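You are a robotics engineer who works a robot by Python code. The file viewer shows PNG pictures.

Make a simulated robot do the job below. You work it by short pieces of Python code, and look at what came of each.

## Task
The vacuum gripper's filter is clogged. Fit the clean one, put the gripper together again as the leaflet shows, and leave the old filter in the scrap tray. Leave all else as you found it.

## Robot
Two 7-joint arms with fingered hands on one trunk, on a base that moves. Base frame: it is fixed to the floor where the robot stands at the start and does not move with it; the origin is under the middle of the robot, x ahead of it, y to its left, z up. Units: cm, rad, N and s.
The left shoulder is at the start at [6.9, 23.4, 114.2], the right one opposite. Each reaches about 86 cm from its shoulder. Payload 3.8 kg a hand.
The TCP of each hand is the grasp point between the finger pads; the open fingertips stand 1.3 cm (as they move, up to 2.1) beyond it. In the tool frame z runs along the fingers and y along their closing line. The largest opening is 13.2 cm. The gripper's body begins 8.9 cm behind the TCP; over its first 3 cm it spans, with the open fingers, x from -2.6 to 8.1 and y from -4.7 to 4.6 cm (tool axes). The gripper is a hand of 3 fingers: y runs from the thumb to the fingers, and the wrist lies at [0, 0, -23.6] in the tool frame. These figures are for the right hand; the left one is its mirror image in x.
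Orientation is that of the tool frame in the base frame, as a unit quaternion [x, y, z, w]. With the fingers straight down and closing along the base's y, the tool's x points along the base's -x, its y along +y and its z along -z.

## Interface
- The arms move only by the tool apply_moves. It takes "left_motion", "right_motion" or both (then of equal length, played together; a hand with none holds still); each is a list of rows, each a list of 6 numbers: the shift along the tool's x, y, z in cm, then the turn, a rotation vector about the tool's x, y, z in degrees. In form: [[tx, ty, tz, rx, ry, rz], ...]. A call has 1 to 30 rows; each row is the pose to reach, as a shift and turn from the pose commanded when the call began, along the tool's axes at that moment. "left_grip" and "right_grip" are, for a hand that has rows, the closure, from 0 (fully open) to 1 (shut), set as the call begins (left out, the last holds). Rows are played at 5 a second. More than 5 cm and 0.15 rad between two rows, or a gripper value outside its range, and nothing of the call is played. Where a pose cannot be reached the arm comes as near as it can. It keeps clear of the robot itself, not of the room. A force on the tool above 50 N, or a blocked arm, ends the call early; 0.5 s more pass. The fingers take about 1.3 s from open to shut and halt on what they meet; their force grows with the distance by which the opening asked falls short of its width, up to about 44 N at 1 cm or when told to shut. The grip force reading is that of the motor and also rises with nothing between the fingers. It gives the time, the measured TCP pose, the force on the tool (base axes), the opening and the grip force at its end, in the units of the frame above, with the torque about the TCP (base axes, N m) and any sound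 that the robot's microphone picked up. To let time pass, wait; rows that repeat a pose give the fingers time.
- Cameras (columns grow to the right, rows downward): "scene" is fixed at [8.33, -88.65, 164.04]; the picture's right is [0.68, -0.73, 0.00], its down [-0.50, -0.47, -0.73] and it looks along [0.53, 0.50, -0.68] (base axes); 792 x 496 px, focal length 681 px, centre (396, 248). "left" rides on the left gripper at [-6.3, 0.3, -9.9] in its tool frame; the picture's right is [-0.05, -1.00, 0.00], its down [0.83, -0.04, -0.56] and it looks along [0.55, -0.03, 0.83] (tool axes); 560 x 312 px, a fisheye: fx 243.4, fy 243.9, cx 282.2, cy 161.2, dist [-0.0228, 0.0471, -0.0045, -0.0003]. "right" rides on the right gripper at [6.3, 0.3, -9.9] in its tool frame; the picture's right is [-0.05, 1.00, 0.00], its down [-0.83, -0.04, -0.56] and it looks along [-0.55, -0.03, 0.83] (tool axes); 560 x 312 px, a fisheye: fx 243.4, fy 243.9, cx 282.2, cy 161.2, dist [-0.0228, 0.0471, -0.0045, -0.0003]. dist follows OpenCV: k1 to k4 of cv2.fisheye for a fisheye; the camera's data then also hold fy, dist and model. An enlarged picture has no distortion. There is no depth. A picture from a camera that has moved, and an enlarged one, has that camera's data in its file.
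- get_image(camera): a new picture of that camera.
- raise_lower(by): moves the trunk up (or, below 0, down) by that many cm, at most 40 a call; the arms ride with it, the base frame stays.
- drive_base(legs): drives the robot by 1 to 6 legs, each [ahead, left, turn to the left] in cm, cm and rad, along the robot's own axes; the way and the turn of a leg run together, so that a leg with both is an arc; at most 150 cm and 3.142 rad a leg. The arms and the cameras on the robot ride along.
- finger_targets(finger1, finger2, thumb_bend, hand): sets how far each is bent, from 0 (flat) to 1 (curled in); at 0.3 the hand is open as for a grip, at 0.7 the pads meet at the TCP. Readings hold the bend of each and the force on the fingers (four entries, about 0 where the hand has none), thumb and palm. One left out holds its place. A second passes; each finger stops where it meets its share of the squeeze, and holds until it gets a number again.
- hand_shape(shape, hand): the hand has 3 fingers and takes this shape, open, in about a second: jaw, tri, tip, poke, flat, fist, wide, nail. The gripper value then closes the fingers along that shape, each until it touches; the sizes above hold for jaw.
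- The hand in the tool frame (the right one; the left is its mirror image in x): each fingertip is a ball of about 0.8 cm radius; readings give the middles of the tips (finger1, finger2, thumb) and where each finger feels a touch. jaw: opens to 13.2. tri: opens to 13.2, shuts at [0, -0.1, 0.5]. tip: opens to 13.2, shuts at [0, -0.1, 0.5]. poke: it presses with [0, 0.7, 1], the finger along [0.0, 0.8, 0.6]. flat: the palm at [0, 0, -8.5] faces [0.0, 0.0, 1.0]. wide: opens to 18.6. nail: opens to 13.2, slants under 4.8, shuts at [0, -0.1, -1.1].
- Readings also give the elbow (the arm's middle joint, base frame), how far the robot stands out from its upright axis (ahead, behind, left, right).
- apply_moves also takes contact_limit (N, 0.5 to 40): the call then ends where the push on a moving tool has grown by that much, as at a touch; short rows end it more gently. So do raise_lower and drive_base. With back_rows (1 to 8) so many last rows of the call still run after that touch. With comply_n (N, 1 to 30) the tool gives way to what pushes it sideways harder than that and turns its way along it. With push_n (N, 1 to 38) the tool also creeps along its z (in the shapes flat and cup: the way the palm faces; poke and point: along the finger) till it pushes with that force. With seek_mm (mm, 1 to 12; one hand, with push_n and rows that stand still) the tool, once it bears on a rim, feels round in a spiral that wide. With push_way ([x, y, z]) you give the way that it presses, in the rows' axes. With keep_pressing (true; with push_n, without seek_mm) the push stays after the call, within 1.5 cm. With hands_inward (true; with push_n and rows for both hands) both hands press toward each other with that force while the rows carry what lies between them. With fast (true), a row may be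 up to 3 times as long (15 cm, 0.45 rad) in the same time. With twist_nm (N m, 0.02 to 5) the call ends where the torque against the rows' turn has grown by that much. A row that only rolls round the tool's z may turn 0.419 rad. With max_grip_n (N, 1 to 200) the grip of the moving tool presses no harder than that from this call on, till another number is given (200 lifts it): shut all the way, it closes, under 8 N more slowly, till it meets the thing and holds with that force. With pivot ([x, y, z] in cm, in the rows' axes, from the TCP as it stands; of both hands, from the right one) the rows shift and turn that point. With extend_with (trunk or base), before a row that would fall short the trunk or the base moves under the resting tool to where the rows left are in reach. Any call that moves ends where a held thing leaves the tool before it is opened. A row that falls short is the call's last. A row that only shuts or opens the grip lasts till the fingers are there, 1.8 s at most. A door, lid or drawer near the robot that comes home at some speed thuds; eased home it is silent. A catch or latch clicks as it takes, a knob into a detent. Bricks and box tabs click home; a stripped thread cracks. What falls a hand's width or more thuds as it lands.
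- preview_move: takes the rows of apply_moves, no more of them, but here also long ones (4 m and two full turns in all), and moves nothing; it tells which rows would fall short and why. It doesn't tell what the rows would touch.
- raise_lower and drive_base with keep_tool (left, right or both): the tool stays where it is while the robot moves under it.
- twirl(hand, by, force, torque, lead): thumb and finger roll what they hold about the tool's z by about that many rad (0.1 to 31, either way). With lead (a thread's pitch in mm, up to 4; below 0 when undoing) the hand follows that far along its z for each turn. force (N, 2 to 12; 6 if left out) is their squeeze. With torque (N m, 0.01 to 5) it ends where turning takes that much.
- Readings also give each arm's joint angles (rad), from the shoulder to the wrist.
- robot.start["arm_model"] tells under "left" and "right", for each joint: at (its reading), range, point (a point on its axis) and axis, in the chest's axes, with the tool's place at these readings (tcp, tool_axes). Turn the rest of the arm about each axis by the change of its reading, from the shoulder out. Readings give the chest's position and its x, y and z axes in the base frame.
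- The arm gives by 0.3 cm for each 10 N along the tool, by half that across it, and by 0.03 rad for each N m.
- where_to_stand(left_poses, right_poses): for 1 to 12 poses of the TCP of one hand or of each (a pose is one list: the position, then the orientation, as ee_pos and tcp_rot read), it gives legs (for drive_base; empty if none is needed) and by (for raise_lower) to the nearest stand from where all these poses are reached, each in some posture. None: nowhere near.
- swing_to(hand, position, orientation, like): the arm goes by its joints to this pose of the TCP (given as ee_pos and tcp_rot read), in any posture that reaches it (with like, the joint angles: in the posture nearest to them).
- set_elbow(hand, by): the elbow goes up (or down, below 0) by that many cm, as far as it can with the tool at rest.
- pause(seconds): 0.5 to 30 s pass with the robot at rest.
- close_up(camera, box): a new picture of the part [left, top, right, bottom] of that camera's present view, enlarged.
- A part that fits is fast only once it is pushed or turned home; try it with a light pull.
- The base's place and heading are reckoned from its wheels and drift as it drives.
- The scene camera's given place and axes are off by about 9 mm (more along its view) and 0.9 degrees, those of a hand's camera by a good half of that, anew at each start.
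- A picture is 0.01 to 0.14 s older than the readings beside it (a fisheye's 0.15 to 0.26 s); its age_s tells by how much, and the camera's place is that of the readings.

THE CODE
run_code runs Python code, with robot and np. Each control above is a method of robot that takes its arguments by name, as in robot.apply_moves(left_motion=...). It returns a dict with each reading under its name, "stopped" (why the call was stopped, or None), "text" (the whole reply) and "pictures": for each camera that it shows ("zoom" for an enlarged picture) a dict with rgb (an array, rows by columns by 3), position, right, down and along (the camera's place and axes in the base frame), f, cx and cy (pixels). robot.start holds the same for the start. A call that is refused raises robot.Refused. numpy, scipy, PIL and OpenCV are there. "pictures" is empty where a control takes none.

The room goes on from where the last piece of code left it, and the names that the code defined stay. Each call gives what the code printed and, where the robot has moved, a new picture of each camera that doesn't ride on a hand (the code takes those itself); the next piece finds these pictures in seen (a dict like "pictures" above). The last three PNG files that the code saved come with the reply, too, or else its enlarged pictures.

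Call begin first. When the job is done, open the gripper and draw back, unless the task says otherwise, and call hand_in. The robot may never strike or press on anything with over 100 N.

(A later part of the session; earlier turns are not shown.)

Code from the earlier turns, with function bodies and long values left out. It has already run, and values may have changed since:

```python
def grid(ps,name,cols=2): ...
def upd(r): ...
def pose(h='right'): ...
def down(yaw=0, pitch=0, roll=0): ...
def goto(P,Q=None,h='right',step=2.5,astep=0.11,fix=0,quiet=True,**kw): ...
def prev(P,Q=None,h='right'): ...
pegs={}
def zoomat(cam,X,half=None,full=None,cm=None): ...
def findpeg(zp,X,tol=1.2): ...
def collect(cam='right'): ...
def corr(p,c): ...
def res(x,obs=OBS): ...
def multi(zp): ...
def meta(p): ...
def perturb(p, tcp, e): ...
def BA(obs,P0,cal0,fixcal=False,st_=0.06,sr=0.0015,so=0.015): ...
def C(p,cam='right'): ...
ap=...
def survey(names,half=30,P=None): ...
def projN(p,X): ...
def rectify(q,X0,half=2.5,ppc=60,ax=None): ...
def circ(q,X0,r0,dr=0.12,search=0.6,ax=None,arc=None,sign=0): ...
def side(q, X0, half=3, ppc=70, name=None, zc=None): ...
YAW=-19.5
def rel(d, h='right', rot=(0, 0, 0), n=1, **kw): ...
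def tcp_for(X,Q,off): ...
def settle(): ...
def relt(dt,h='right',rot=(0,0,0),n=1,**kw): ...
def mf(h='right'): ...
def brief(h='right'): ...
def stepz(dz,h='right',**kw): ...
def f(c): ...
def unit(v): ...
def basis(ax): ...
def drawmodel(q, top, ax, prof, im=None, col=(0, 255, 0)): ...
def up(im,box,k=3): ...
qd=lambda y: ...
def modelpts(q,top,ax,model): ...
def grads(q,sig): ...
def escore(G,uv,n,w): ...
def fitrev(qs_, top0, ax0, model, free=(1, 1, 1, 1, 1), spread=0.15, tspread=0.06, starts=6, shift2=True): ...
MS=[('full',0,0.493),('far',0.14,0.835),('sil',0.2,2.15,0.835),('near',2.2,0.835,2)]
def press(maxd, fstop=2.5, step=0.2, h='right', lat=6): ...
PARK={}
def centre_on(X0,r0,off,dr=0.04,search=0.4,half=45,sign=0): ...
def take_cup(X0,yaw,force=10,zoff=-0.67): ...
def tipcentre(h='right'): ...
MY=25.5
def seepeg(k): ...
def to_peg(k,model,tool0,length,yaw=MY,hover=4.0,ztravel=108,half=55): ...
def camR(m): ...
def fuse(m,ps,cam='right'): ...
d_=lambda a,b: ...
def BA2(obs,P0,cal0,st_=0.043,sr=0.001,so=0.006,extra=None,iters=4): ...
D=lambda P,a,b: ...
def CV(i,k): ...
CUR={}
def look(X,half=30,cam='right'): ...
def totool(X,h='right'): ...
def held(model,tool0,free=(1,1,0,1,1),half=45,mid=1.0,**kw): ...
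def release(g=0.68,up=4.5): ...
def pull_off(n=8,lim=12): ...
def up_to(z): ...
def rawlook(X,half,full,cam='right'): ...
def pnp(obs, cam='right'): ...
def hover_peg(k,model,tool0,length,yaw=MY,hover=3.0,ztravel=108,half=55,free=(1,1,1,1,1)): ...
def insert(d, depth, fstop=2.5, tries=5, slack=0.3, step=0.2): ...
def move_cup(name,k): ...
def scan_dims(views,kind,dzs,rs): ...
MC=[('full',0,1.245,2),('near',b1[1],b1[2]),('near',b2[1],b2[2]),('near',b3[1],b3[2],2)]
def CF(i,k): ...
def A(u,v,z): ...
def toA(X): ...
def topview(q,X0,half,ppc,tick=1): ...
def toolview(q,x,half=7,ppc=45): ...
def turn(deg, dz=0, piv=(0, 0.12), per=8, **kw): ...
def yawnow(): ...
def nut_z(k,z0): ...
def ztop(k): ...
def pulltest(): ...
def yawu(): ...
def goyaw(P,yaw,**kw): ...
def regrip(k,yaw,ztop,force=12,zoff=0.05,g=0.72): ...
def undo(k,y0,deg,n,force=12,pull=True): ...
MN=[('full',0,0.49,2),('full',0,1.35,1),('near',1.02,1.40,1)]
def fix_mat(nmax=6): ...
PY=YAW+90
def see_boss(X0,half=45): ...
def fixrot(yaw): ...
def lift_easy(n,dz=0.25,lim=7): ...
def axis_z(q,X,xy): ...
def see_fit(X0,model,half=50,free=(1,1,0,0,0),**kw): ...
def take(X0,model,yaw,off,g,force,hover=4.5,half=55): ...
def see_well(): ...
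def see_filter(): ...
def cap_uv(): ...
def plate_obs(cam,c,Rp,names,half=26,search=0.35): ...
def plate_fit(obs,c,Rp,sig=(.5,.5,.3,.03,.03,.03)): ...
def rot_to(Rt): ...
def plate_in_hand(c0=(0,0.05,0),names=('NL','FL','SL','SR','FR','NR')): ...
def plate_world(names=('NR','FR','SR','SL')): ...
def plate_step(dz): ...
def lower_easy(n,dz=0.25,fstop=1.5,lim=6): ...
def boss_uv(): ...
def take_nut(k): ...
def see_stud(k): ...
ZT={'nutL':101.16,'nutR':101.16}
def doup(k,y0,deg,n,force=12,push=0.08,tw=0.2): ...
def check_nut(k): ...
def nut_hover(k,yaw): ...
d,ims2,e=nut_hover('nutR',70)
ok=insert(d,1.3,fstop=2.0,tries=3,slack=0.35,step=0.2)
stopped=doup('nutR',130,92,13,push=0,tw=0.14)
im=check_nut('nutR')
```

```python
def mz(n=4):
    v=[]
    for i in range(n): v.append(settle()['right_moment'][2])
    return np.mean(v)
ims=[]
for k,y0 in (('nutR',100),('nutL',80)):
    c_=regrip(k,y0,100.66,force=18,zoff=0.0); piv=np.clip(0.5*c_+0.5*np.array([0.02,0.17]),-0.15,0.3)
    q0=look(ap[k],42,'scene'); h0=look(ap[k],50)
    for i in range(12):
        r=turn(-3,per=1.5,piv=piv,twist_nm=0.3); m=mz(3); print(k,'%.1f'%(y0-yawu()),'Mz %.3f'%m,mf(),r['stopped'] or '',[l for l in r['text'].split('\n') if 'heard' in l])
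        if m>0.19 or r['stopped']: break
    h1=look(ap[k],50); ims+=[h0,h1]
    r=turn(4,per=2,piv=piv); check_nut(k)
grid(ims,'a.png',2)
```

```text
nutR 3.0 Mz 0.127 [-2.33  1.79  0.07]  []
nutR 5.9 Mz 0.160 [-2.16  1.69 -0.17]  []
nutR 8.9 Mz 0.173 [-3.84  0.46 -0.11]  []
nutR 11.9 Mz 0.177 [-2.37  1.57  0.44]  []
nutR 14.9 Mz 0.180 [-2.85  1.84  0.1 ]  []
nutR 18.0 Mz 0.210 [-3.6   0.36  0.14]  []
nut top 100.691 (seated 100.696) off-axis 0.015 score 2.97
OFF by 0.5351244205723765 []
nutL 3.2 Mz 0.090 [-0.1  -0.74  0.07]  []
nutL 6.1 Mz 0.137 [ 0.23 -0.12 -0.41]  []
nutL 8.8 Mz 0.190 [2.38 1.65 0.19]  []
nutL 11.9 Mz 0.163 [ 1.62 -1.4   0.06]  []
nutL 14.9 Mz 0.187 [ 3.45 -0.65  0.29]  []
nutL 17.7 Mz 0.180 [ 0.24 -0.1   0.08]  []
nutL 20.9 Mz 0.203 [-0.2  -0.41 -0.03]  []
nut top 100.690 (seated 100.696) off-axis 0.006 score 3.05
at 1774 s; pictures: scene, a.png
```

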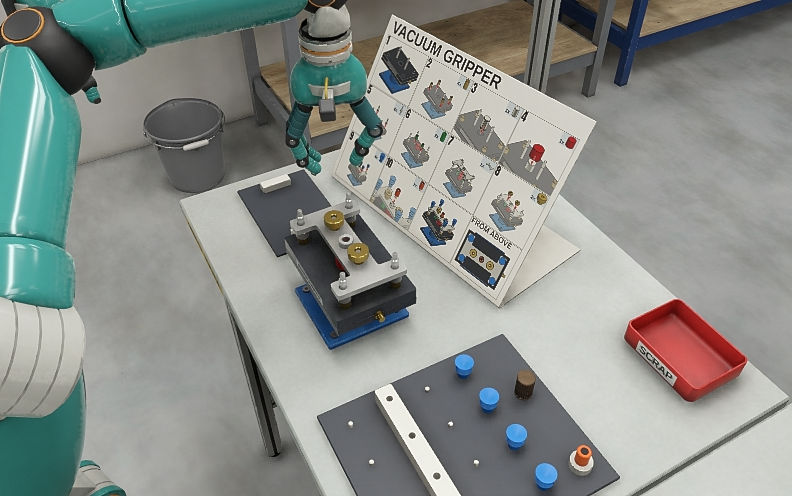

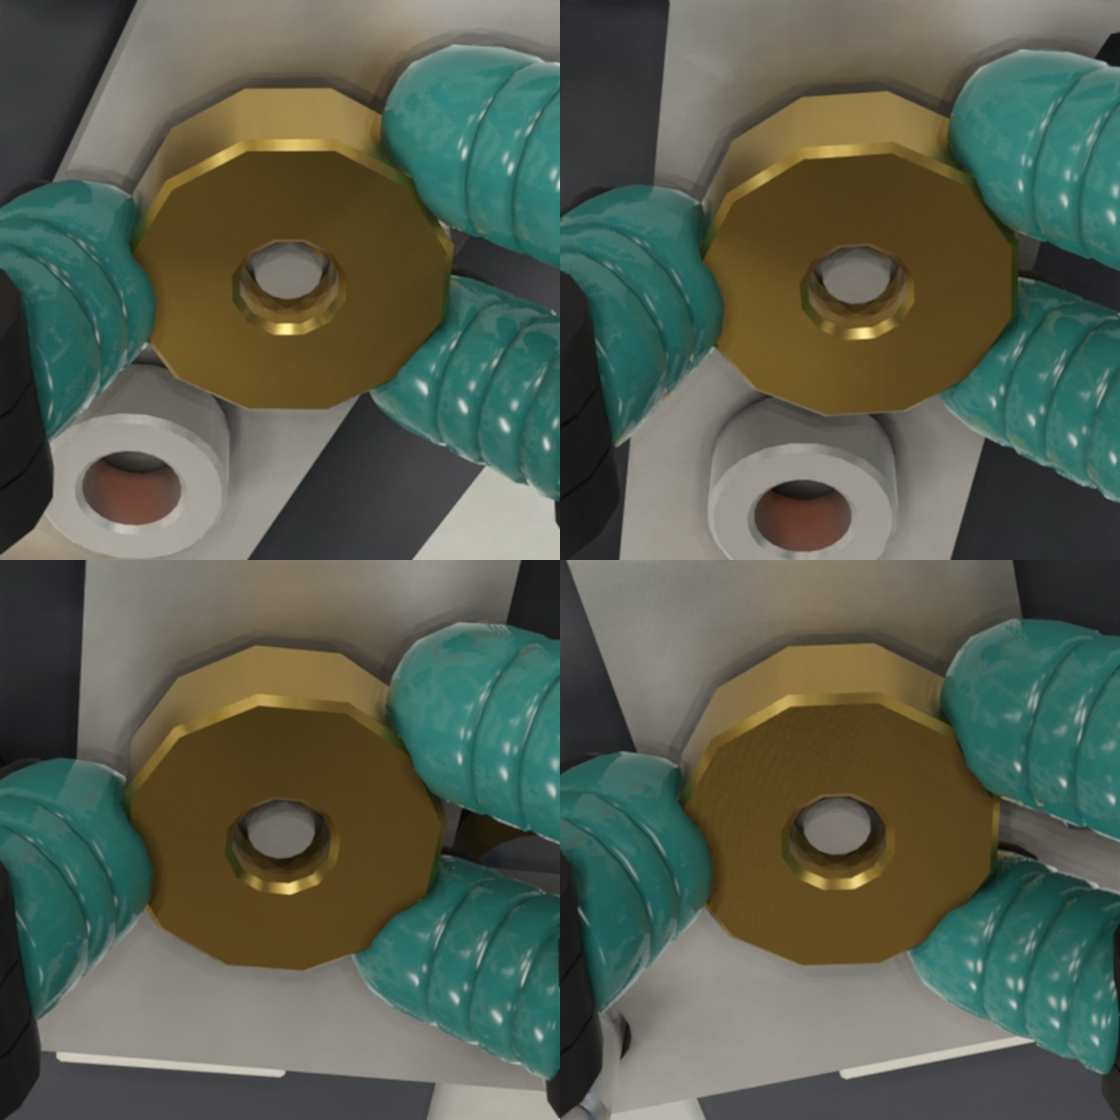

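```python
CL=2.86
MST=[('far',0.02,0.23,1),('sil',0.3,0.95,0.345,1),('sil',1.25,2.3,0.5,1),('near',1.2,0.5,1),('near',2.5,0.56,0.7)]
def see_stem(k):
    X0=np.r_[ap['cup'+k][:2],101.05]; q=look(X0-[0,0,1],28)
    top,ax,sc_,sh,ims=fitrev([q],X0+[-0.08,0.04,0],[0,0,1],MST,free=(1,1,0,0,0),starts=5,spread=0.08); return top,sc_,ims[0]
def fetch_cup(pk):
    X0=np.r_[pegs[pk][:2]+[-0.15,0],89.45]
    up_to(108); goyaw([X0[0],X0[1],108],MY)
    ims=take(X0,MC,MY,[0,0.17,-0.7],0.67,12,hover=4.5)
    assert lift_easy(3,0.35,5); return ims
def cup_hover(k,yaw=YAW):
    X0=np.r_[ap['cup'+k][:2],101.05]
    up_to(109); goyaw([X0[0],X0[1],109],yaw); goto(tcp_for(X0+[-0.08,0.03,0],down(yaw),[0,0.17,2.2+3.0]),down(yaw)); settle()
    tt,at,im0=held(MC,[0,0.17,-0.7],half=55,starts=3,free=(1,1,1,1,1))
    if np.hypot(*at[:2])>0.025:
        rv=np.degrees(np.cross(at,CUR['right'][1].inv().apply([0,0,-1]))*-1); 
        rv=np.degrees(np.cross(at,CUR['right'][1].inv().apply([0,0,1]))); print('level by',rv)
        relt([0,0,0],rot=rv,n=2); settle()
    foot=tt-CL*at
    for it in range(3):
        w,sc_,im2=see_stem(k); dw=w-(CUR['right'][0]+CUR['right'][1].apply(foot)); print(w-X0,'%.2f'%sc_,dw)
        if np.hypot(*dw[:2])<0.07 or it==2: break
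        rel([dw[0],dw[1],0]); settle()
    return dw,[im0,im2]
ims=fetch_cup('C3')
dw,ims2=cup_hover('FL')
grid([ims[1]]+ims2+[look(ap['cupFL'],42,'scene')],'a.png',2)
```

```text
[0.127 0.029 0.   ] 3.33 [0.096 0.148 4.448]
[-0.003  0.067  0.   ] 3.60 [-0.164 -0.061  0.73 ]
pos [48.91, -74.48, 88.82] F [-0.28  0.26 -0.3 ] M [0.01, 0.03, -0.01] open 1.72 ff [3.8, 2.3, 0.1, 0.1, 5.3, 0.1]  []
(array([ 0.044, -0.046]), np.float64(0.9748215362276242)) [[0.76, 0.89, 0.48], [-0.68, 0.89, 0.33], [0.12, -1.19, 0.32]]
pos [48.81, -74.55, 89.19] F [-0.6   0.11 -0.17] M [0.01, 0.0, 0.03] open 1.72 ff [3.8, 2.2, 0.0, 0.0, 5.6, 0.1]  []
pos [48.8, -74.56, 89.45] F [-0.27 -0.1   0.21] M [-0.03, 0.02, -0.01] open 1.65 ff [4.2, 2.3, 0.0, 0.1, 5.9, 0.0]  []
pos [48.77, -74.45, 89.83] F [ 0.31 -0.5  -0.04] M [-0.01, 0.0, 0.0] open 1.65 ff [4.2, 2.2, 0.1, 0.1, 6.0, 0.0]  []
held top [ 0.027 -0.065 -0.839] tilt [-0.9 -2. ] score 4.07
level by [ 2.182 -1.089  0.004]
[-0.08   0.023  0.   ] 3.80 [ 0.092  0.327 -3.159]
[-0.057 -0.096  0.   ] 3.73 [ 0.061 -0.031 -3.041]
at 1800 s; pictures: scene, a.png
```

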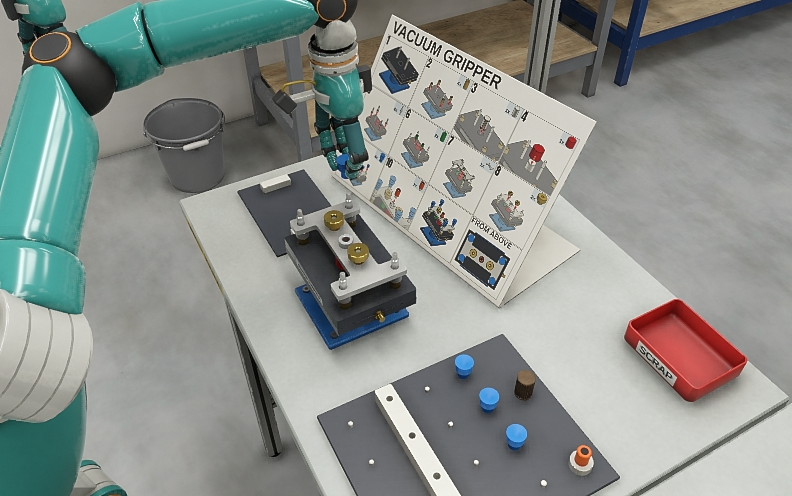

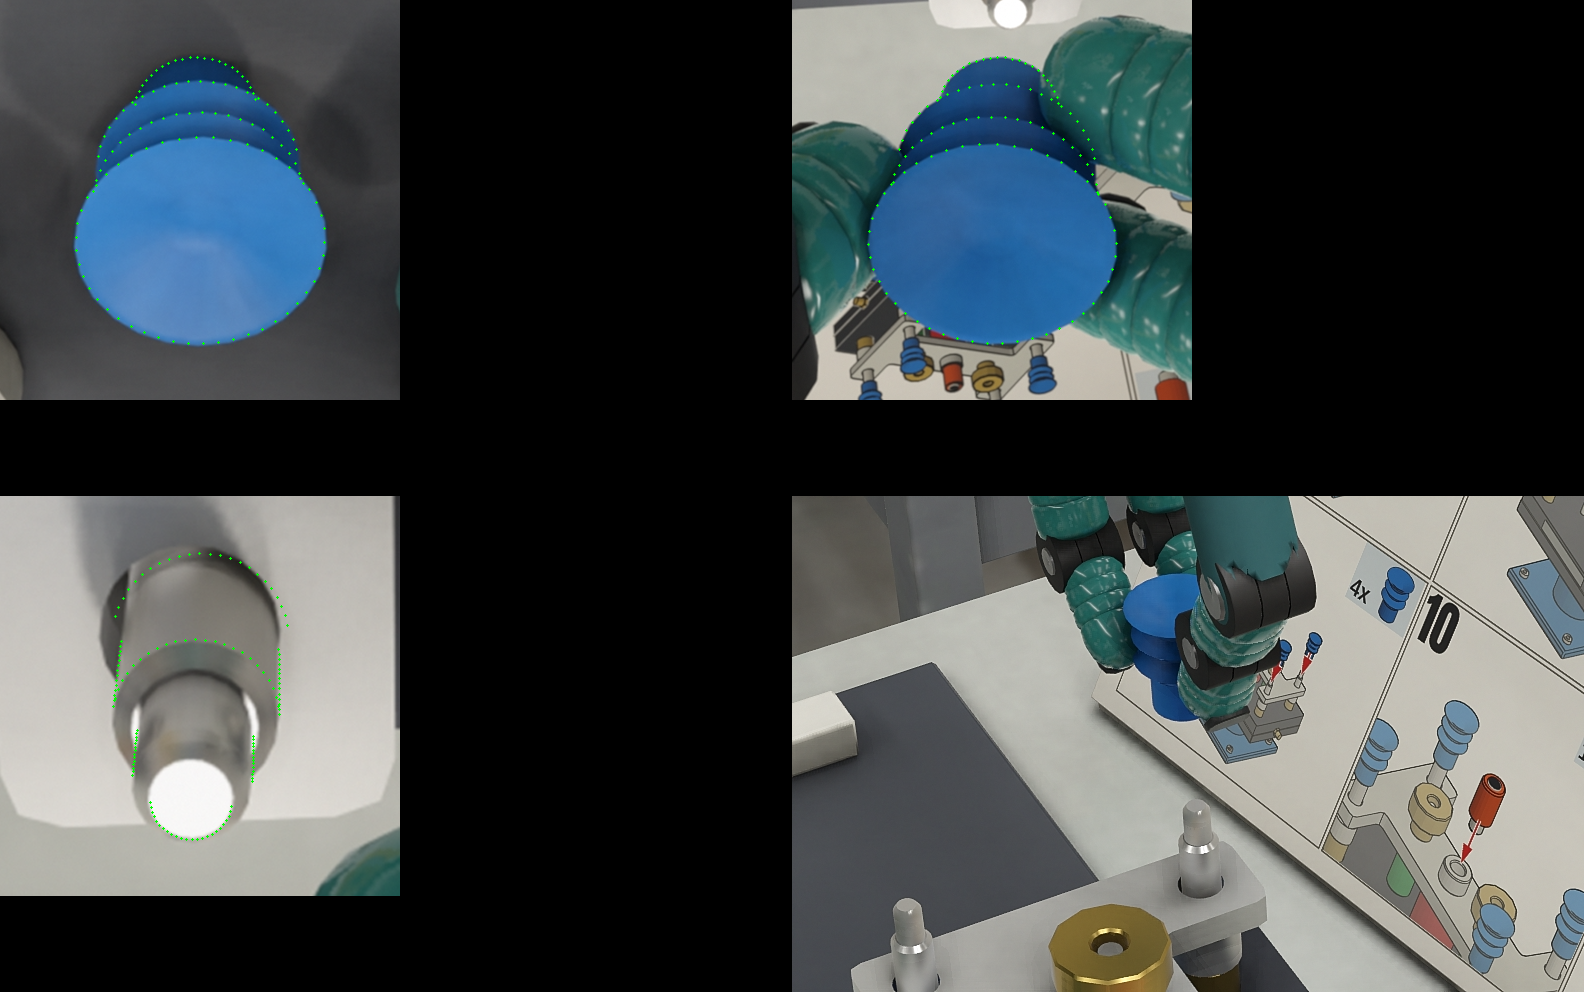

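```python
def snap(dw,depth,fmax=12,grip_n=16):
    z0=CUR['right'][0][2]+dw[2]   # TCP height at which the foot meets the rim
    r=rel(dw+[0,0,0.3],n=4,contact_limit=3)
    firm=False
    for i in range(16):
        F=mf() if i else np.zeros(3); c=np.r_[np.clip(F[:2]*0.025,-0.07,0.07)*(np.abs(F[:2])>0.7),-0.17]
        dt=pose()[1].inv().apply(c); kw={}
        if not firm and z0-pose()[0][2]>0.5: kw=dict(max_grip_n=grip_n,right_grip=1.0); firm=True
        r=upd(robot.apply_moves(right_motion=[list(map(float,np.r_[dt,0,0,0]))]*4,contact_limit=10,**kw)); got=z0-pose()[0][2]; print('in %.2f'%got,end=' '); brief()
        if 'heard' in r['text']: return 'heard'
        if got<0.45 and mf()[2]>3.0: return 'rim'
        if mf()[2]>fmax or r['stopped']: return 'force'
    return 'end'
print(snap(dw,1.02))
grid([look(ap['cupFL']-[0,0,1],60),look(ap['cupFL'],42,'scene')],'a.png',2)
```

```text
in -0.16 pos [60.41, -31.52, 103.23] F [-0.08 -0.12 -0.01] M [-0.01, 0.03, 0.02] open 1.68 ff [5.1, 2.3, 0.0, 0.1, 6.3, 0.0]  []
in -0.15 pos [60.44, -31.61, 103.22] F [ 0.11 -0.18 -0.2 ] M [0.01, -0.02, 0.0] open 1.68 ff [5.1, 2.2, 0.1, 0.1, 6.3, 0.0]  []
in 0.11 pos [60.42, -31.51, 102.96] F [ 0.22 -0.37  0.07] M [0.01, -0.03, 0.0] open 1.68 ff [5.1, 2.1, 0.0, 0.0, 6.3, 0.0]  []
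in 0.26 pos [60.36, -31.57, 102.81] F [-0.51  0.16  0.37] M [-0.02, -0.01, 0.03] open 1.68 ff [5.2, 2.3, 0.0, 0.0, 6.3, 0.0]  []
in 0.46 pos [60.33, -31.51, 102.61] F [ 0.   -0.01  0.33] M [0.01, 0.01, 0.03] open 1.46 ff [3.7, 2.0, 0.1, 0.0, 5.8, 0.0]  []
in 0.56 pos [60.32, -31.49, 102.51] F [-0.02  0.11  0.23] M [0.05, -0.04, 0.0] open 1.09 ff [3.7, 1.8, 0.0, 0.1, 5.5, 0.0]  []
in 0.74 pos [60.36, -31.49, 102.33] F [ 0.42  0.16 -0.19] M [0.02, 0.01, 0.01] open 1.09 ff [5.6, 3.2, 0.1, 0.0, 8.7, 0.0]  []
in 0.97 pos [60.46, -31.5, 102.1] F [ 0.21  0.16 -0.16] M [-0.02, -0.01, 0.01] open 1.09 ff [5.7, 3.1, 0.0, 0.0, 8.6, 0.0]  []
in 1.22 pos [60.39, -31.47, 101.85] F [-0.13  0.25  0.17] M [0.01, 0.01, -0.02] open 1.08 ff [6.5, 3.6, 0.0, 0.0, 8.1, 0.0]  []
in 1.26 pos [60.4, -31.47, 101.81] F [-0.95 -0.96  3.96] M [0.06, 0.06, -0.04] open 1.02 ff [9.8, 5.4, 0.1, 0.0, 12.4, 0.0]  ['heard: snap']
heard
at 1811 s; pictures: scene, a.png
```

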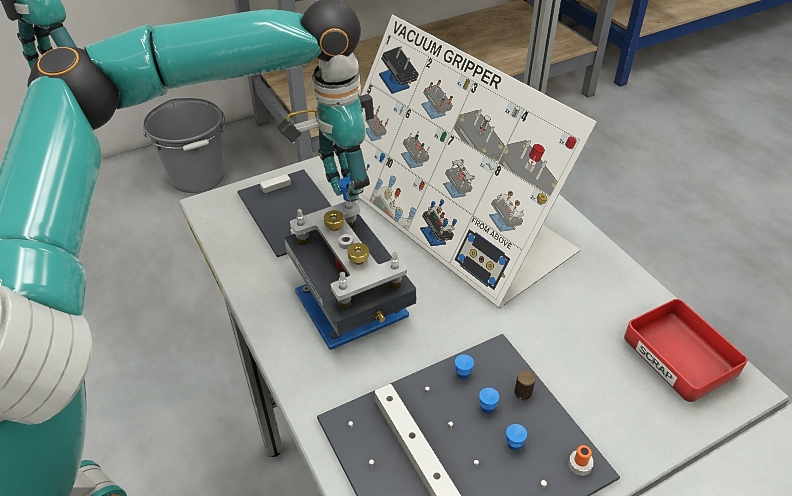

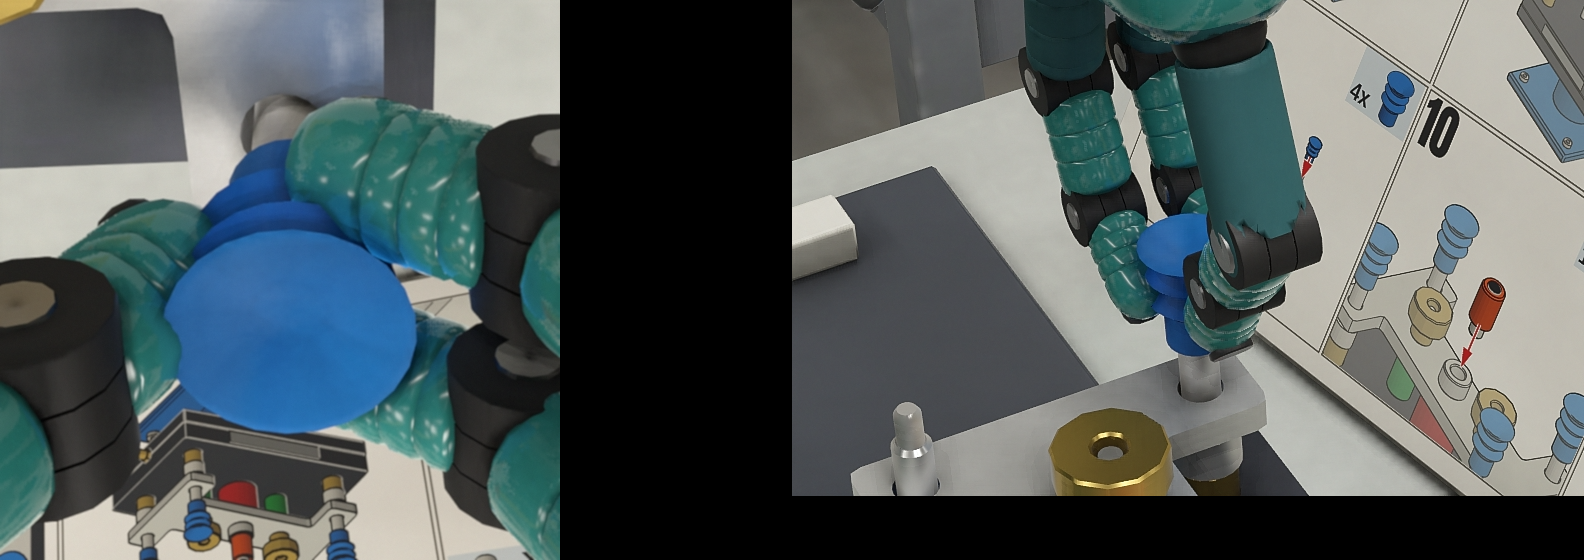

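```python
def cup_z(k):
    X0=ap['cup'+k]; q=look(X0,42,'scene'); X,r_,sc_,im=circ(q,X0,1.243,0.02,0.35); z,e=axis_z(q,X,X0); print(k,'top %.3f (was %.3f) off-axis %.3f score %.2f'%(z,X0[2],e,sc_)); return im
def finish_cup():
    if mf()[2]<5: stepz(-0.12,contact_limit=8)
    stepz(0.2); release(0.65,up=5)
finish_cup(); goto([52,-45,111]); settle()
im=cup_z('FL')
ims=fetch_cup('C2')
dw,ims2=cup_hover('NL')
res_=snap(dw,1.02); print(res_)
grid([im]+ims2+[look(ap['cupNL'],42,'scene')],'a.png',2)
```

```text
pos [60.43, -31.56, 101.95] F [-0.41 -0.3   5.24] M [0.07, 0.07, -0.03] open 1.01 ff [10.3, 5.6, 0.1, 0.1, 12.5, 0.0]  []
pos [60.42, -31.56, 101.98] F [-0.27 -0.35  2.7 ] M [0.08, 0.02, 0.01] open 0.98 ff [10.4, 5.5, 0.1, 0.0, 12.3, 0.1]  []
pos [60.27, -31.64, 101.87] F [ 0.24 -0.27  0.02] M [0.01, -0.04, -0.03] open 4.57 ff [0.1, 0.1, 0.0, 0.0, 0.0, 0.1]  []
FL top 102.899 (was 102.899) off-axis 0.306 score 2.21
[-0.003  0.039  0.   ] 3.48 [0.071 0.134 4.247]
[-0.022  0.098  0.   ] 3.64 [-0.03   0.032  0.833]
pos [50.85, -69.03, 88.85] F [ 0.66 -0.48 -0.09] M [-0.02, -0.02, -0.01] open 1.51 ff [3.5, 3.5, 0.1, 0.1, 7.7, 0.0]  []
(array([0.075, 0.159]), np.float64(0.9446273249359374)) [[0.72, 1.17, 0.35], [-0.71, 0.97, 0.33], [0.08, -0.88, 0.39]]
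pos [50.98, -69.0, 89.15] F [0.18 0.04 0.  ] M [0.0, -0.06, -0.03] open 1.51 ff [3.5, 3.5, 0.0, 0.0, 7.3, 0.1]  []
pos [51.03, -68.96, 89.62] F [0.11 0.18 0.27] M [0.04, -0.02, -0.04] open 1.51 ff [3.6, 3.6, 0.1, 0.0, 7.3, 0.0]  []
pos [51.02, -68.99, 89.84] F [-0.22 -0.16 -0.36] M [-0.01, -0.01, -0.02] open 1.51 ff [3.6, 3.6, 0.0, 0.1, 7.2, 0.0]  []
held top [ 0.005  0.262 -0.782] tilt [0.3 2.9] score 4.64
level by [-2.945  0.399  0.006]
[-0.064 -0.024  0.   ] 3.34 [ 0.024 -0.089 -2.984]
[0.032 0.025 0.   ] 3.34 [ 0.04   0.061 -3.011]
[-0.065  0.05   0.   ] 3.37 [-0.049 -0.001 -2.962]
in -0.16 pos [53.03, -29.23, 103.28] F [ 0.07 -0.21 -0.15] M [-0.01, -0.01, 0.03] open 1.51 ff [3.9, 4.1, 0.0, 0.0, 7.2, 0.1]  []
in -0.10 pos [53.01, -29.22, 103.22] F [-0.11  0.3   0.17] M [-0.01, 0.0, -0.02] open 1.49 ff [4.5, 3.6, 0.1, 0.0, 7.0, 0.0]  []
in 0.22 pos [52.99, -29.16, 102.9] F [ 0.11 -0.02  0.16] M [-0.02, 0.0, -0.03] open 1.47 ff [5.4, 4.7, 0.0, 0.0, 9.0, 0.0]  []
in 0.30 pos [53.0, -29.36, 102.82] F [-0.2   0.03 -0.45] M [0.02, 0.0, -0.03] open 1.42 ff [5.7, 5.2, 0.0, 0.0, 9.8, 0.1]  []
in 0.42 pos [53.01, -29.25, 102.7] F [0.17 0.26 0.  ] M [0.01, 0.0, 0.02] open 1.28 ff [5.2, 3.0, 0.0, 0.0, 8.2, 0.0]  []
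in 0.67 pos [52.99, -29.21, 102.45] F [-0.24 -0.04 -0.23] M [0.0, 0.01, -0.01] open 1.28 ff [5.3, 3.0, 0.0, 0.0, 8.3, 0.1]  []
in 0.83 pos [53.09, -29.32, 102.29] F [-0.12  0.3  -0.17] M [0.0, 0.03, 0.0] open 1.24 ff [7.4, 4.6, 0.1, 0.0, 12.1, 0.1]  []
in 1.05 pos [53.18, -29.2, 102.07] F [ 0.07  0.26 -0.14] M [-0.04, 0.01, 0.03] open 1.24 ff [7.5, 4.8, 0.0, 0.0, 12.0, 0.0]  []
in 1.14 pos [53.08, -29.36, 101.98] F [ 0.09 -0.05 -0.06] M [0.01, 0.01, 0.0] open 1.24 ff [7.5, 4.8, 0.1, 0.1, 12.1, 0.1]  []
in 1.13 pos [53.11, -29.35, 101.99] F [-0.41 -1.27  4.01] M [-0.04, 0.0, 0.02] open 1.23 ff [7.7, 4.8, 0.1, 0.0, 13.1, 0.1]  ['heard: snap']
heard
at 1857 s; pictures: scene, a.png
```

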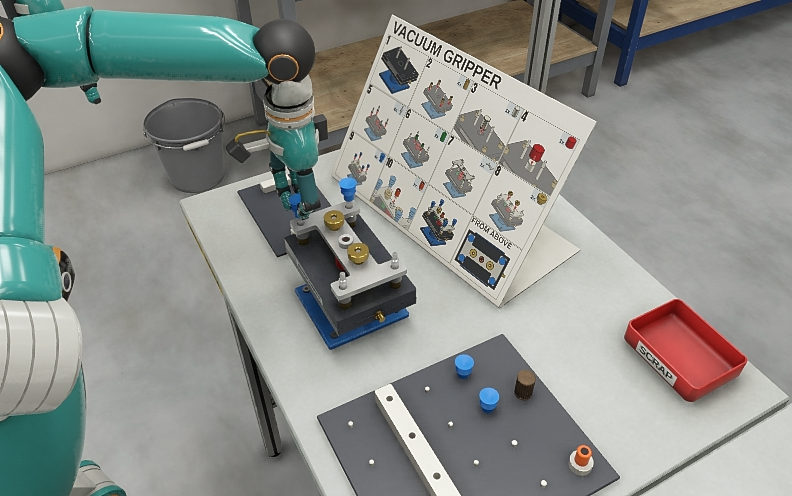

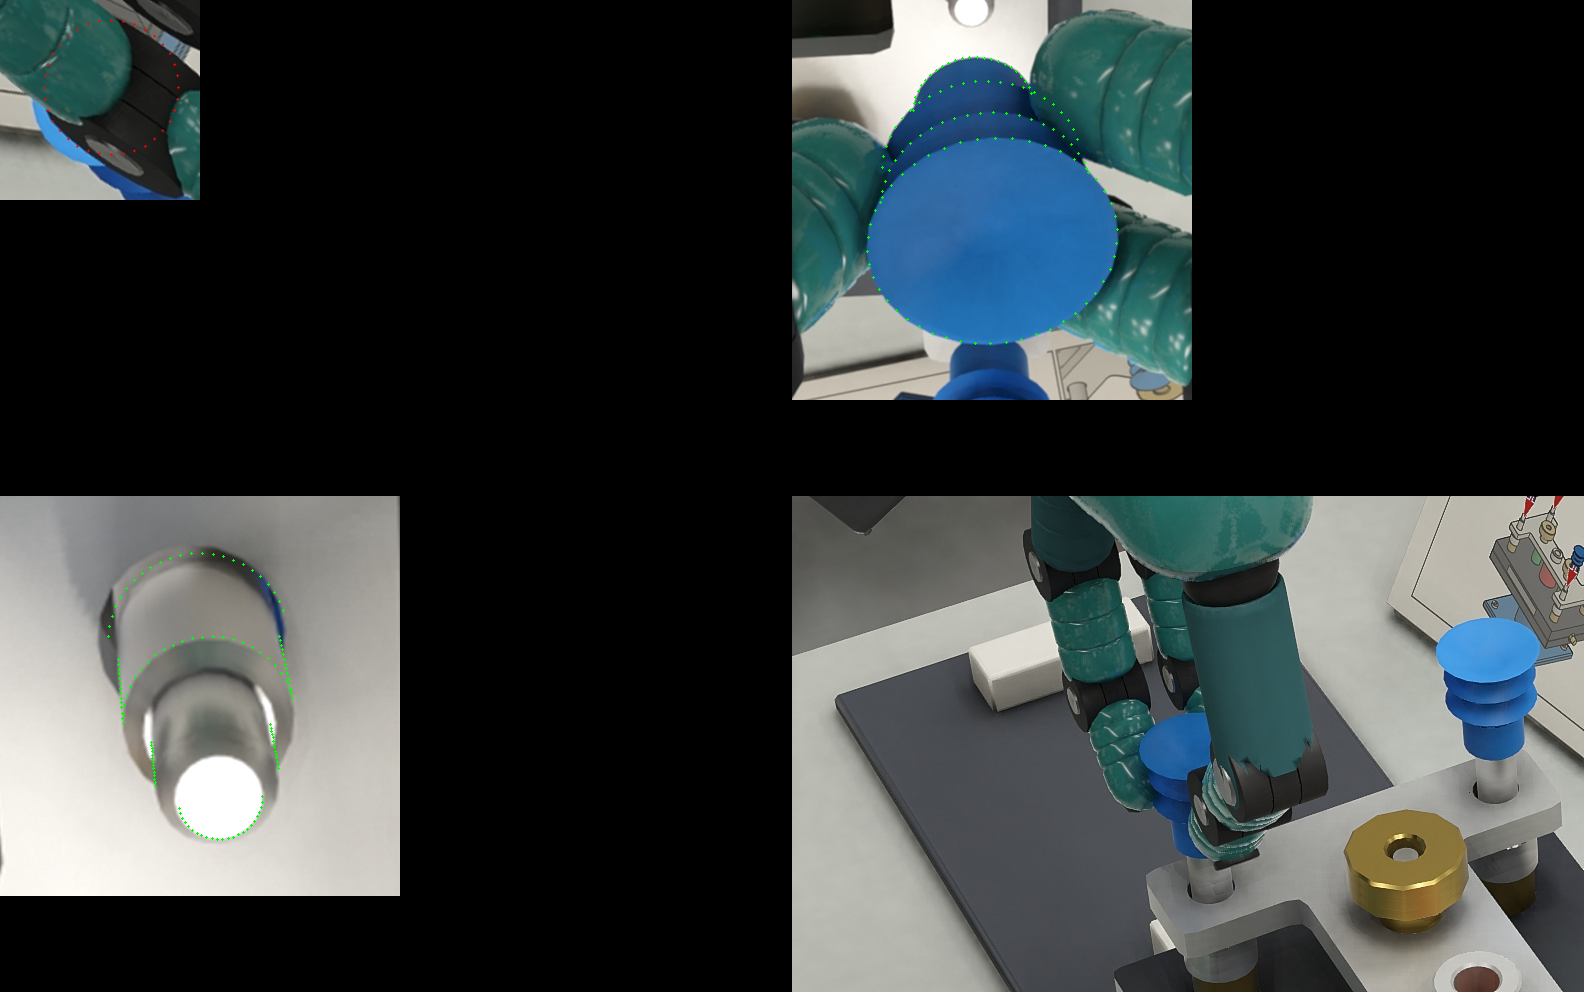

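```python
finish_cup()
ims=fetch_cup('C1'); i1=cup_z('FL'); i2=cup_z('NL')
dw,ims2=cup_hover('FR')
res_=snap(dw,1.02); print(res_); assert res_=='heard'
finish_cup()
ims=fetch_cup('C0'); i3=cup_z('FR')
dw,ims3=cup_hover('NR')
res_=snap(dw,1.02); print(res_)
grid([np.hstack([i1,i2,i3]),np.hstack([ims2[1],ims3[1]]),look(ap['cupNR'],42,'scene')],'a.png',2)
```

```text
pos [53.07, -29.35, 101.97] F [-0.28 -1.23  5.69] M [-0.01, -0.01, -0.02] open 1.23 ff [7.9, 5.0, 0.1, 0.1, 12.9, 0.0]  []
pos [53.06, -29.21, 102.07] F [ 0.12 -0.92  2.64] M [0.0, -0.01, 0.01] open 1.23 ff [8.0, 5.3, 0.0, 0.0, 12.8, 0.0]  []
pos [53.03, -29.27, 101.97] F [-0.15 -0.22  0.14] M [-0.01, 0.01, -0.01] open 4.59 ff [0.1, 0.0, 0.1, 0.0, 0.1, 0.1]  []
OFF by 0.5169689010352623 []
[-0.011  0.084  0.   ] 3.28 [-0.302 -0.049  4.527]
[-0.015  0.063  0.   ] 3.52 [ 0.003 -0.052  0.798]
pos [52.98, -63.45, 88.85] F [ 0.47  0.25 -0.32] M [-0.01, -0.01, -0.01] open 1.56 ff [3.8, 3.8, 0.1, 0.0, 7.8, 0.1]  []
(array([0.027, 0.173]), np.float64(0.9636639535155773)) [[0.69, 1.12, 0.43], [-0.76, 1.03, 0.49], [0.07, -0.93, 0.34]]
pos [53.01, -63.42, 88.98] F [0.13 0.21 0.32] M [0.04, 0.01, 0.01] open 1.56 ff [3.9, 3.8, 0.1, 0.1, 7.6, 0.1]  []
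pos [52.96, -63.35, 89.45] F [-0.02  0.19 -0.37] M [0.07, 0.0, -0.03] open 1.56 ff [4.1, 3.8, 0.0, 0.0, 7.7, 0.0]  []
pos [53.02, -63.47, 89.83] F [-0.11  0.06 -0.16] M [0.01, 0.0, -0.01] open 1.57 ff [4.0, 4.1, 0.0, 0.0, 7.9, 0.1]  []
FL top 102.920 (was 102.899) off-axis 0.059 score 2.36
NL top 102.909 (was 102.909) off-axis 0.003 score 4.38
held top [ 0.028  0.221 -0.831] tilt [0.6 1.1] score 4.25
[-0.121  0.009  0.   ] 3.73 [-0.133 -0.005 -3.036]
[-0.056  0.015  0.   ] 3.86 [ 0.032 -0.023 -3.11 ]
in -0.00 pos [55.74, -45.09, 103.08] F [ 0.09 -0.14 -0.01] M [0.0, 0.0, 0.01] open 1.57 ff [5.1, 5.6, 0.0, 0.0, 9.6, 0.0]  []
in 0.19 pos [55.7, -44.96, 102.89] F [-0.15  0.01  0.71] M [-0.03, -0.04, 0.01] open 1.52 ff [5.4, 5.1, 0.0, 0.0, 9.3, 0.0]  []
in 0.33 pos [55.68, -45.03, 102.75] F [-0.01  0.15  0.16] M [0.04, 0.0, 0.01] open 1.47 ff [5.4, 5.1, 0.1, 0.1, 9.2, 0.0]  []
in 0.53 pos [55.69, -45.03, 102.55] F [ 0.3  -0.23 -0.28] M [0.0, 0.0, 0.0] open 1.48 ff [5.2, 5.7, 0.1, 0.0, 9.5, 0.0]  []
in 0.68 pos [55.71, -45.03, 102.4] F [-0.21  0.03  0.2 ] M [0.02, 0.01, 0.01] open 1.51 ff [7.4, 7.2, 0.0, 0.0, 13.3, 0.1]  []
in 0.87 pos [55.63, -44.93, 102.21] F [0.04 0.1  0.19] M [0.02, 0.01, -0.03] open 1.51 ff [7.4, 7.4, 0.0, 0.1, 13.3, 0.1]  []
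in 0.95 pos [55.59, -45.08, 102.13] F [-0.25  0.03 -0.27] M [-0.02, -0.01, 0.02] open 1.51 ff [7.4, 7.3, 0.1, 0.0, 13.3, 0.0]  []
in 1.09 pos [55.61, -45.0, 101.99] F [-0.22 -0.49  1.78] M [-0.02, 0.04, -0.01] open 1.52 ff [7.6, 7.2, 0.0, 0.0, 13.7, 0.0]  []
in 1.11 pos [55.6, -45.02, 101.97] F [-0.8  -0.22  5.02] M [0.02, -0.04, 0.05] open 1.52 ff [8.2, 7.5, 0.0, 0.1, 14.4, 0.0]  ['heard: snap']
heard
pos [55.64, -45.05, 102.0] F [-0.07 -0.53  2.57] M [-0.01, -0.02, 0.03] open 1.52 ff [8.1, 7.7, 0.0, 0.1, 14.2, 0.0]  []
pos [55.6, -45.07, 101.94] F [0.12 0.22 0.05] M [0.0, 0.01, 0.01] open 4.64 ff [0.0, 0.0, 0.1, 0.0, 0.1, 0.0]  []
[-0.053  0.092  0.   ] 3.29 [-0.091  0.304  4.635]
[-0.007  0.048  0.   ] 3.64 [-0.014 -0.057  0.662]
pos [55.09, -57.65, 88.76] F [ 0.28 -0.28 -0.04] M [0.0, 0.0, 0.01] open 1.38 ff [5.6, 3.7, 0.0, 0.0, 9.7, 0.0]  []
(array([0.161, 0.201]), np.float64(0.907185907625045)) [[0.76, 1.09, 0.35], [-0.64, 0.81, 0.47], [0.12, -0.89, 0.41]]
pos [55.09, -57.73, 89.14] F [0.3  0.11 0.08] M [0.02, -0.01, 0.0] open 1.43 ff [5.7, 4.4, 0.0, 0.1, 9.9, 0.0]  []
pos [55.22, -57.89, 89.41] F [-0.08 -0.2  -0.21] M [0.01, -0.03, 0.02] open 1.43 ff [5.8, 4.0, 0.0, 0.1, 9.8, 0.0]  []
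pos [55.08, -57.71, 89.77] F [-0.3  -0.11 -0.07] M [0.02, -0.02, 0.02] open 1.43 ff [6.0, 4.1, 0.0, 0.1, 9.7, 0.0]  []
FR top 102.920 (was 102.884) off-axis 0.015 score 4.26
held top [ 0.13   0.295 -0.816] tilt [1.8 3.1] score 4.34
level by [-2.99   1.599 -0.007]
[ 0.022 -0.005  0.   ] 3.45 [ 0.219 -0.096 -3.116]
[-0.029  0.022  0.   ] 3.29 [ 0.058 -0.078 -3.053]
[ 0.016 -0.022  0.   ] 3.48 [-0.034  0.031 -3.097]
in -0.06 pos [48.38, -42.53, 103.14] F [-0.14 -0.11  0.48] M [0.01, 0.0, -0.02] open 1.42 ff [7.3, 3.9, 0.0, 0.1, 10.0, 0.0]  []
in -0.10 pos [48.44, -42.69, 103.18] F [ 0.16 -0.1   0.28] M [0.01, -0.01, 0.0] open 1.42 ff [7.4, 3.8, 0.0, 0.0, 10.0, 0.1]  []
in 0.18 pos [48.39, -42.6, 102.9] F [-0.17 -0.04 -0.19] M [-0.01, 0.0, 0.03] open 1.42 ff [7.5, 3.9, 0.1, 0.1, 10.1, 0.0]  []
in 0.41 pos [48.39, -42.64, 102.67] F [-0.11 -0.21 -0.13] M [0.02, -0.01, -0.02] open 1.42 ff [7.5, 4.0, 0.0, 0.0, 10.0, 0.1]  []
in 0.60 pos [48.29, -42.58, 102.48] F [-0.05 -0.02 -0.11] M [0.02, 0.02, -0.01] open 1.42 ff [7.6, 3.9, 0.1, 0.0, 10.0, 0.0]  []
in 0.71 pos [48.28, -42.59, 102.37] F [0.33 0.09 0.21] M [-0.02, 0.0, -0.01] open 1.43 ff [9.6, 5.7, 0.1, 0.0, 13.9, 0.0]  []
in 0.88 pos [48.46, -42.6, 102.2] F [ 0.59 -0.18  0.06] M [-0.01, -0.02, 0.01] open 1.43 ff [9.6, 5.8, 0.0, 0.0, 14.0, 0.0]  []
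in 1.10 pos [48.23, -42.54, 101.98] F [-0.04 -0.36 -0.09] M [0.01, 0.0, 0.01] open 1.43 ff [9.6, 5.8, 0.0, 0.0, 13.8, 0.0]  []
in 1.09 pos [48.55, -42.59, 101.99] F [ 0.31 -0.2   3.64] M [0.02, 0.0, -0.01] open 1.44 ff [9.9, 6.1, 0.0, 0.0, 14.6, 0.1]  ['heard: snap']
heard
at 1937 s; pictures: scene, a.png
```

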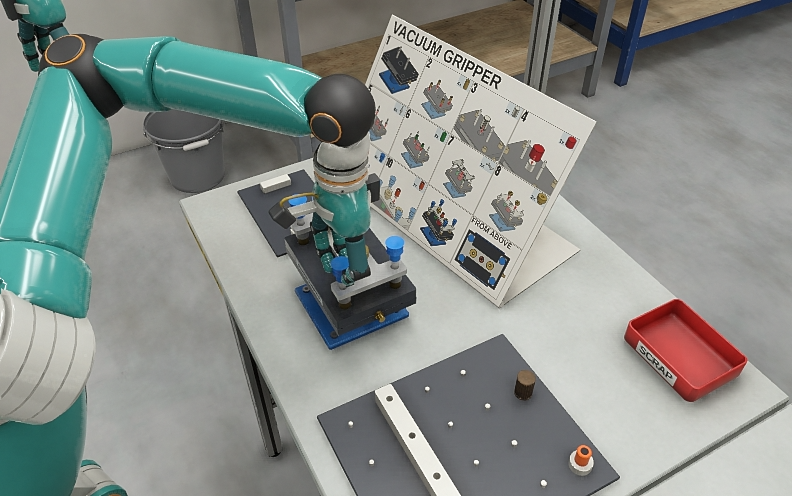

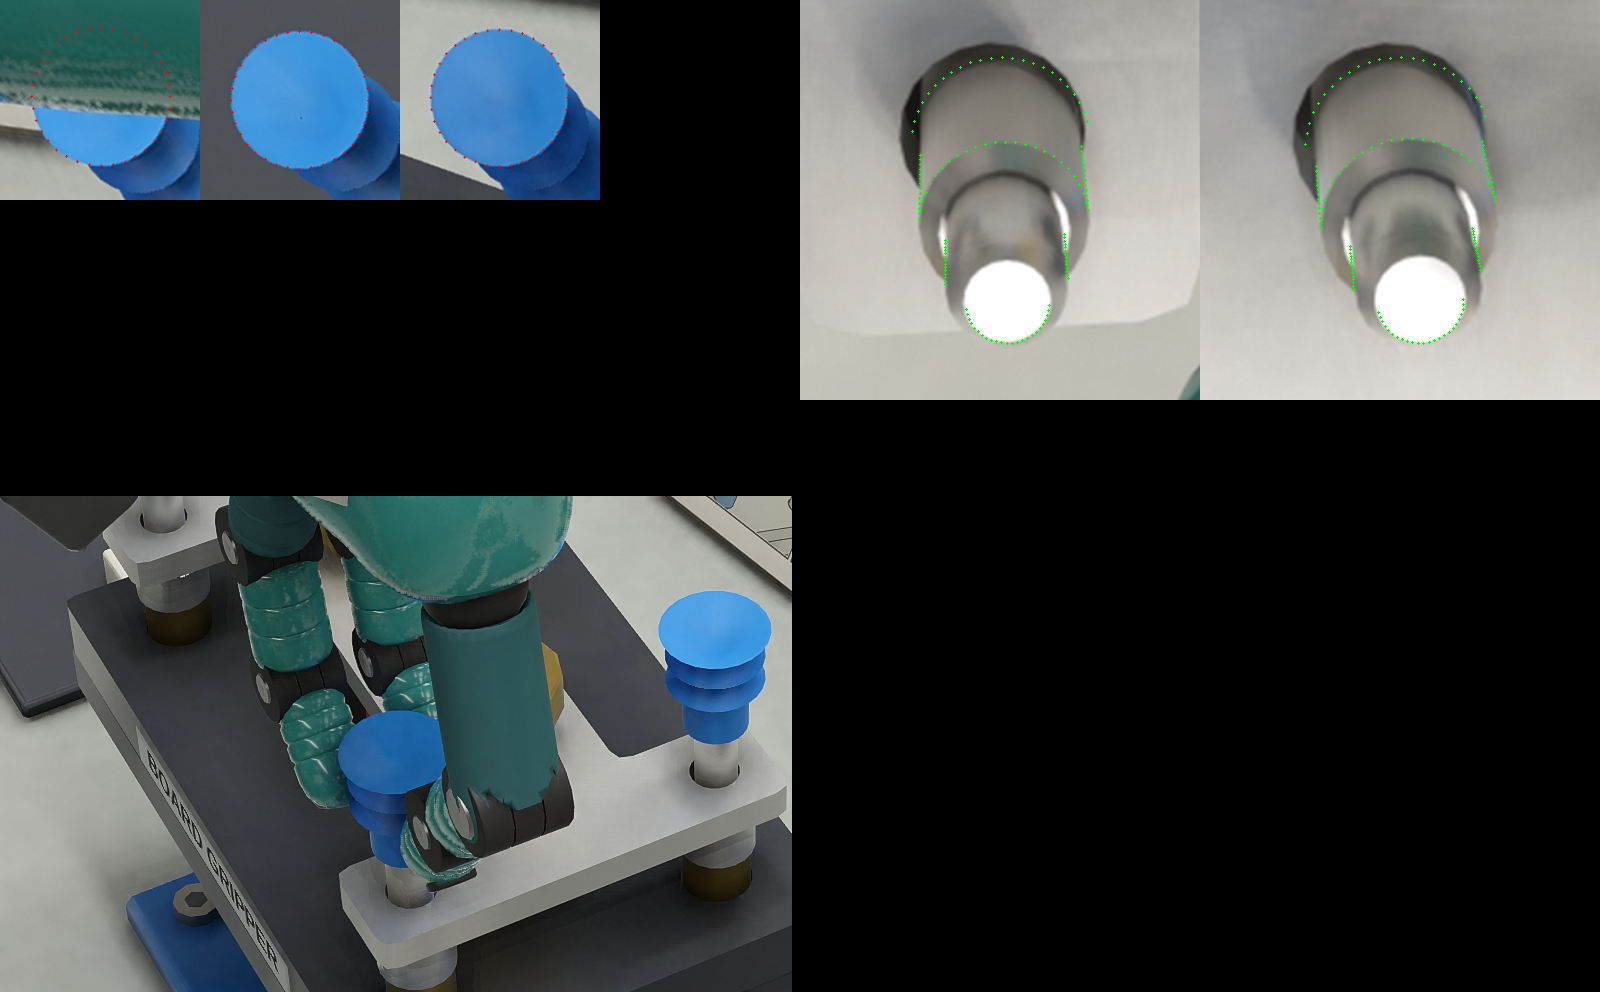

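```python
finish_cup()
X0=PARK['sens_top'].copy(); up_to(108); goyaw([X0[0],X0[1],108],MY)
ims=take(X0,MS,MY,[0,0.17,-0.33],0.72,10,hover=4.5,half=45)
assert lift_easy(4,0.35,5)
i1=cup_z('NR')
up_to(109); goyaw(A(0,0,109),PY); goto(tcp_for(A(0,0,99.55)+[-0.08,0,0],down(PY),[0,0.15,2.7+3.0]),down(PY)); settle()
tt,at,im0=held(MS,[0,0.17,-0.33],half=45,starts=3,free=(1,1,1,1,1))
tt2,at2,im1=held(MS,[0,0.17,-0.33],half=45,starts=3,free=(1,1,0,1,1))
def see_bore():
    X0=A(0,0,99.55); q=look(X0,30); top,ax,sc_,sh,ims=fitrev([q],X0+[-0.08,0,0],[0,0,1],[('near',0,0.6,1.5),('far',0.07,0.54,1),('full',0,1.0,0.5)],free=(1,1,0,0,0),starts=4,spread=0.1); return top,sc_,ims[0]
w,sc_,im2=see_bore(); print(w-A(0,0,99.55),sc_,totool(w)-(tt2-3*at2))
grid([ims[1],im0,im1,im2],'a.png',4)
```

```text
pos [48.59, -42.59, 101.97] F [ 0.67 -0.01  6.32] M [0.03, -0.02, 0.02] open 1.45 ff [10.1, 6.3, 0.1, 0.0, 14.9, 0.1]  []
pos [48.43, -42.53, 102.02] F [0.38 0.   3.3 ] M [0.01, -0.03, -0.04] open 1.45 ff [10.1, 6.1, 0.1, 0.1, 14.6, 0.1]  []
pos [48.53, -42.62, 101.84] F [-0.02  0.08  0.1 ] M [0.02, 0.0, 0.01] open 4.7 ff [0.0, 0.0, 0.0, 0.0, 0.1, 0.0]  []
[-0.138  0.251  0.   ] 4.69 [0.102 0.199 4.519]
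[-0.075  0.139  0.   ] 4.53 [0.019 0.017 0.767]
pos [54.15, -76.41, 89.74] F [-0.17 -0.07  0.53] M [0.02, 0.03, -0.01] open 0.65 ff [4.7, 2.2, 0.1, 0.0, 6.8, 0.0]  []
(array([0.083, 0.212]), np.float64(0.7129194791253792)) [[0.82, 0.68, 0.48], [-0.63, 0.58, 0.51], [0.09, -0.56, 0.32]]
pos [54.01, -76.38, 90.04] F [ 0.13 -0.07  0.1 ] M [0.01, -0.02, -0.02] open 0.65 ff [4.8, 2.2, 0.0, 0.0, 6.7, 0.0]  []
pos [54.08, -76.62, 90.29] F [ 0.06  0.05 -0.16] M [-0.01, 0.01, 0.01] open 0.71 ff [6.0, 2.2, 0.0, 0.1, 7.9, 0.1]  []
pos [54.03, -76.57, 90.7] F [ 0.19 -0.02 -0.25] M [-0.03, -0.01, -0.05] open 0.74 ff [7.0, 2.4, 0.1, 0.0, 9.2, 0.0]  []
pos [54.13, -76.57, 90.92] F [0.17 0.03 0.14] M [0.0, 0.0, 0.03] open 0.74 ff [6.9, 2.6, 0.0, 0.0, 9.1, 0.0]  []
NR top 102.897 (was 102.884) off-axis 0.016 score 4.72
held top [ 0.025  0.173 -0.287] tilt [0.6 2.2] score 4.08
held top [ 0.053  0.176 -0.33 ] tilt [0.8 2.3] score 4.09
[-0.03   0.026  0.   ] 2.9979169542157247 [0.023 0.147 3.06 ]
at 1969 s; pictures: scene, a.png
```

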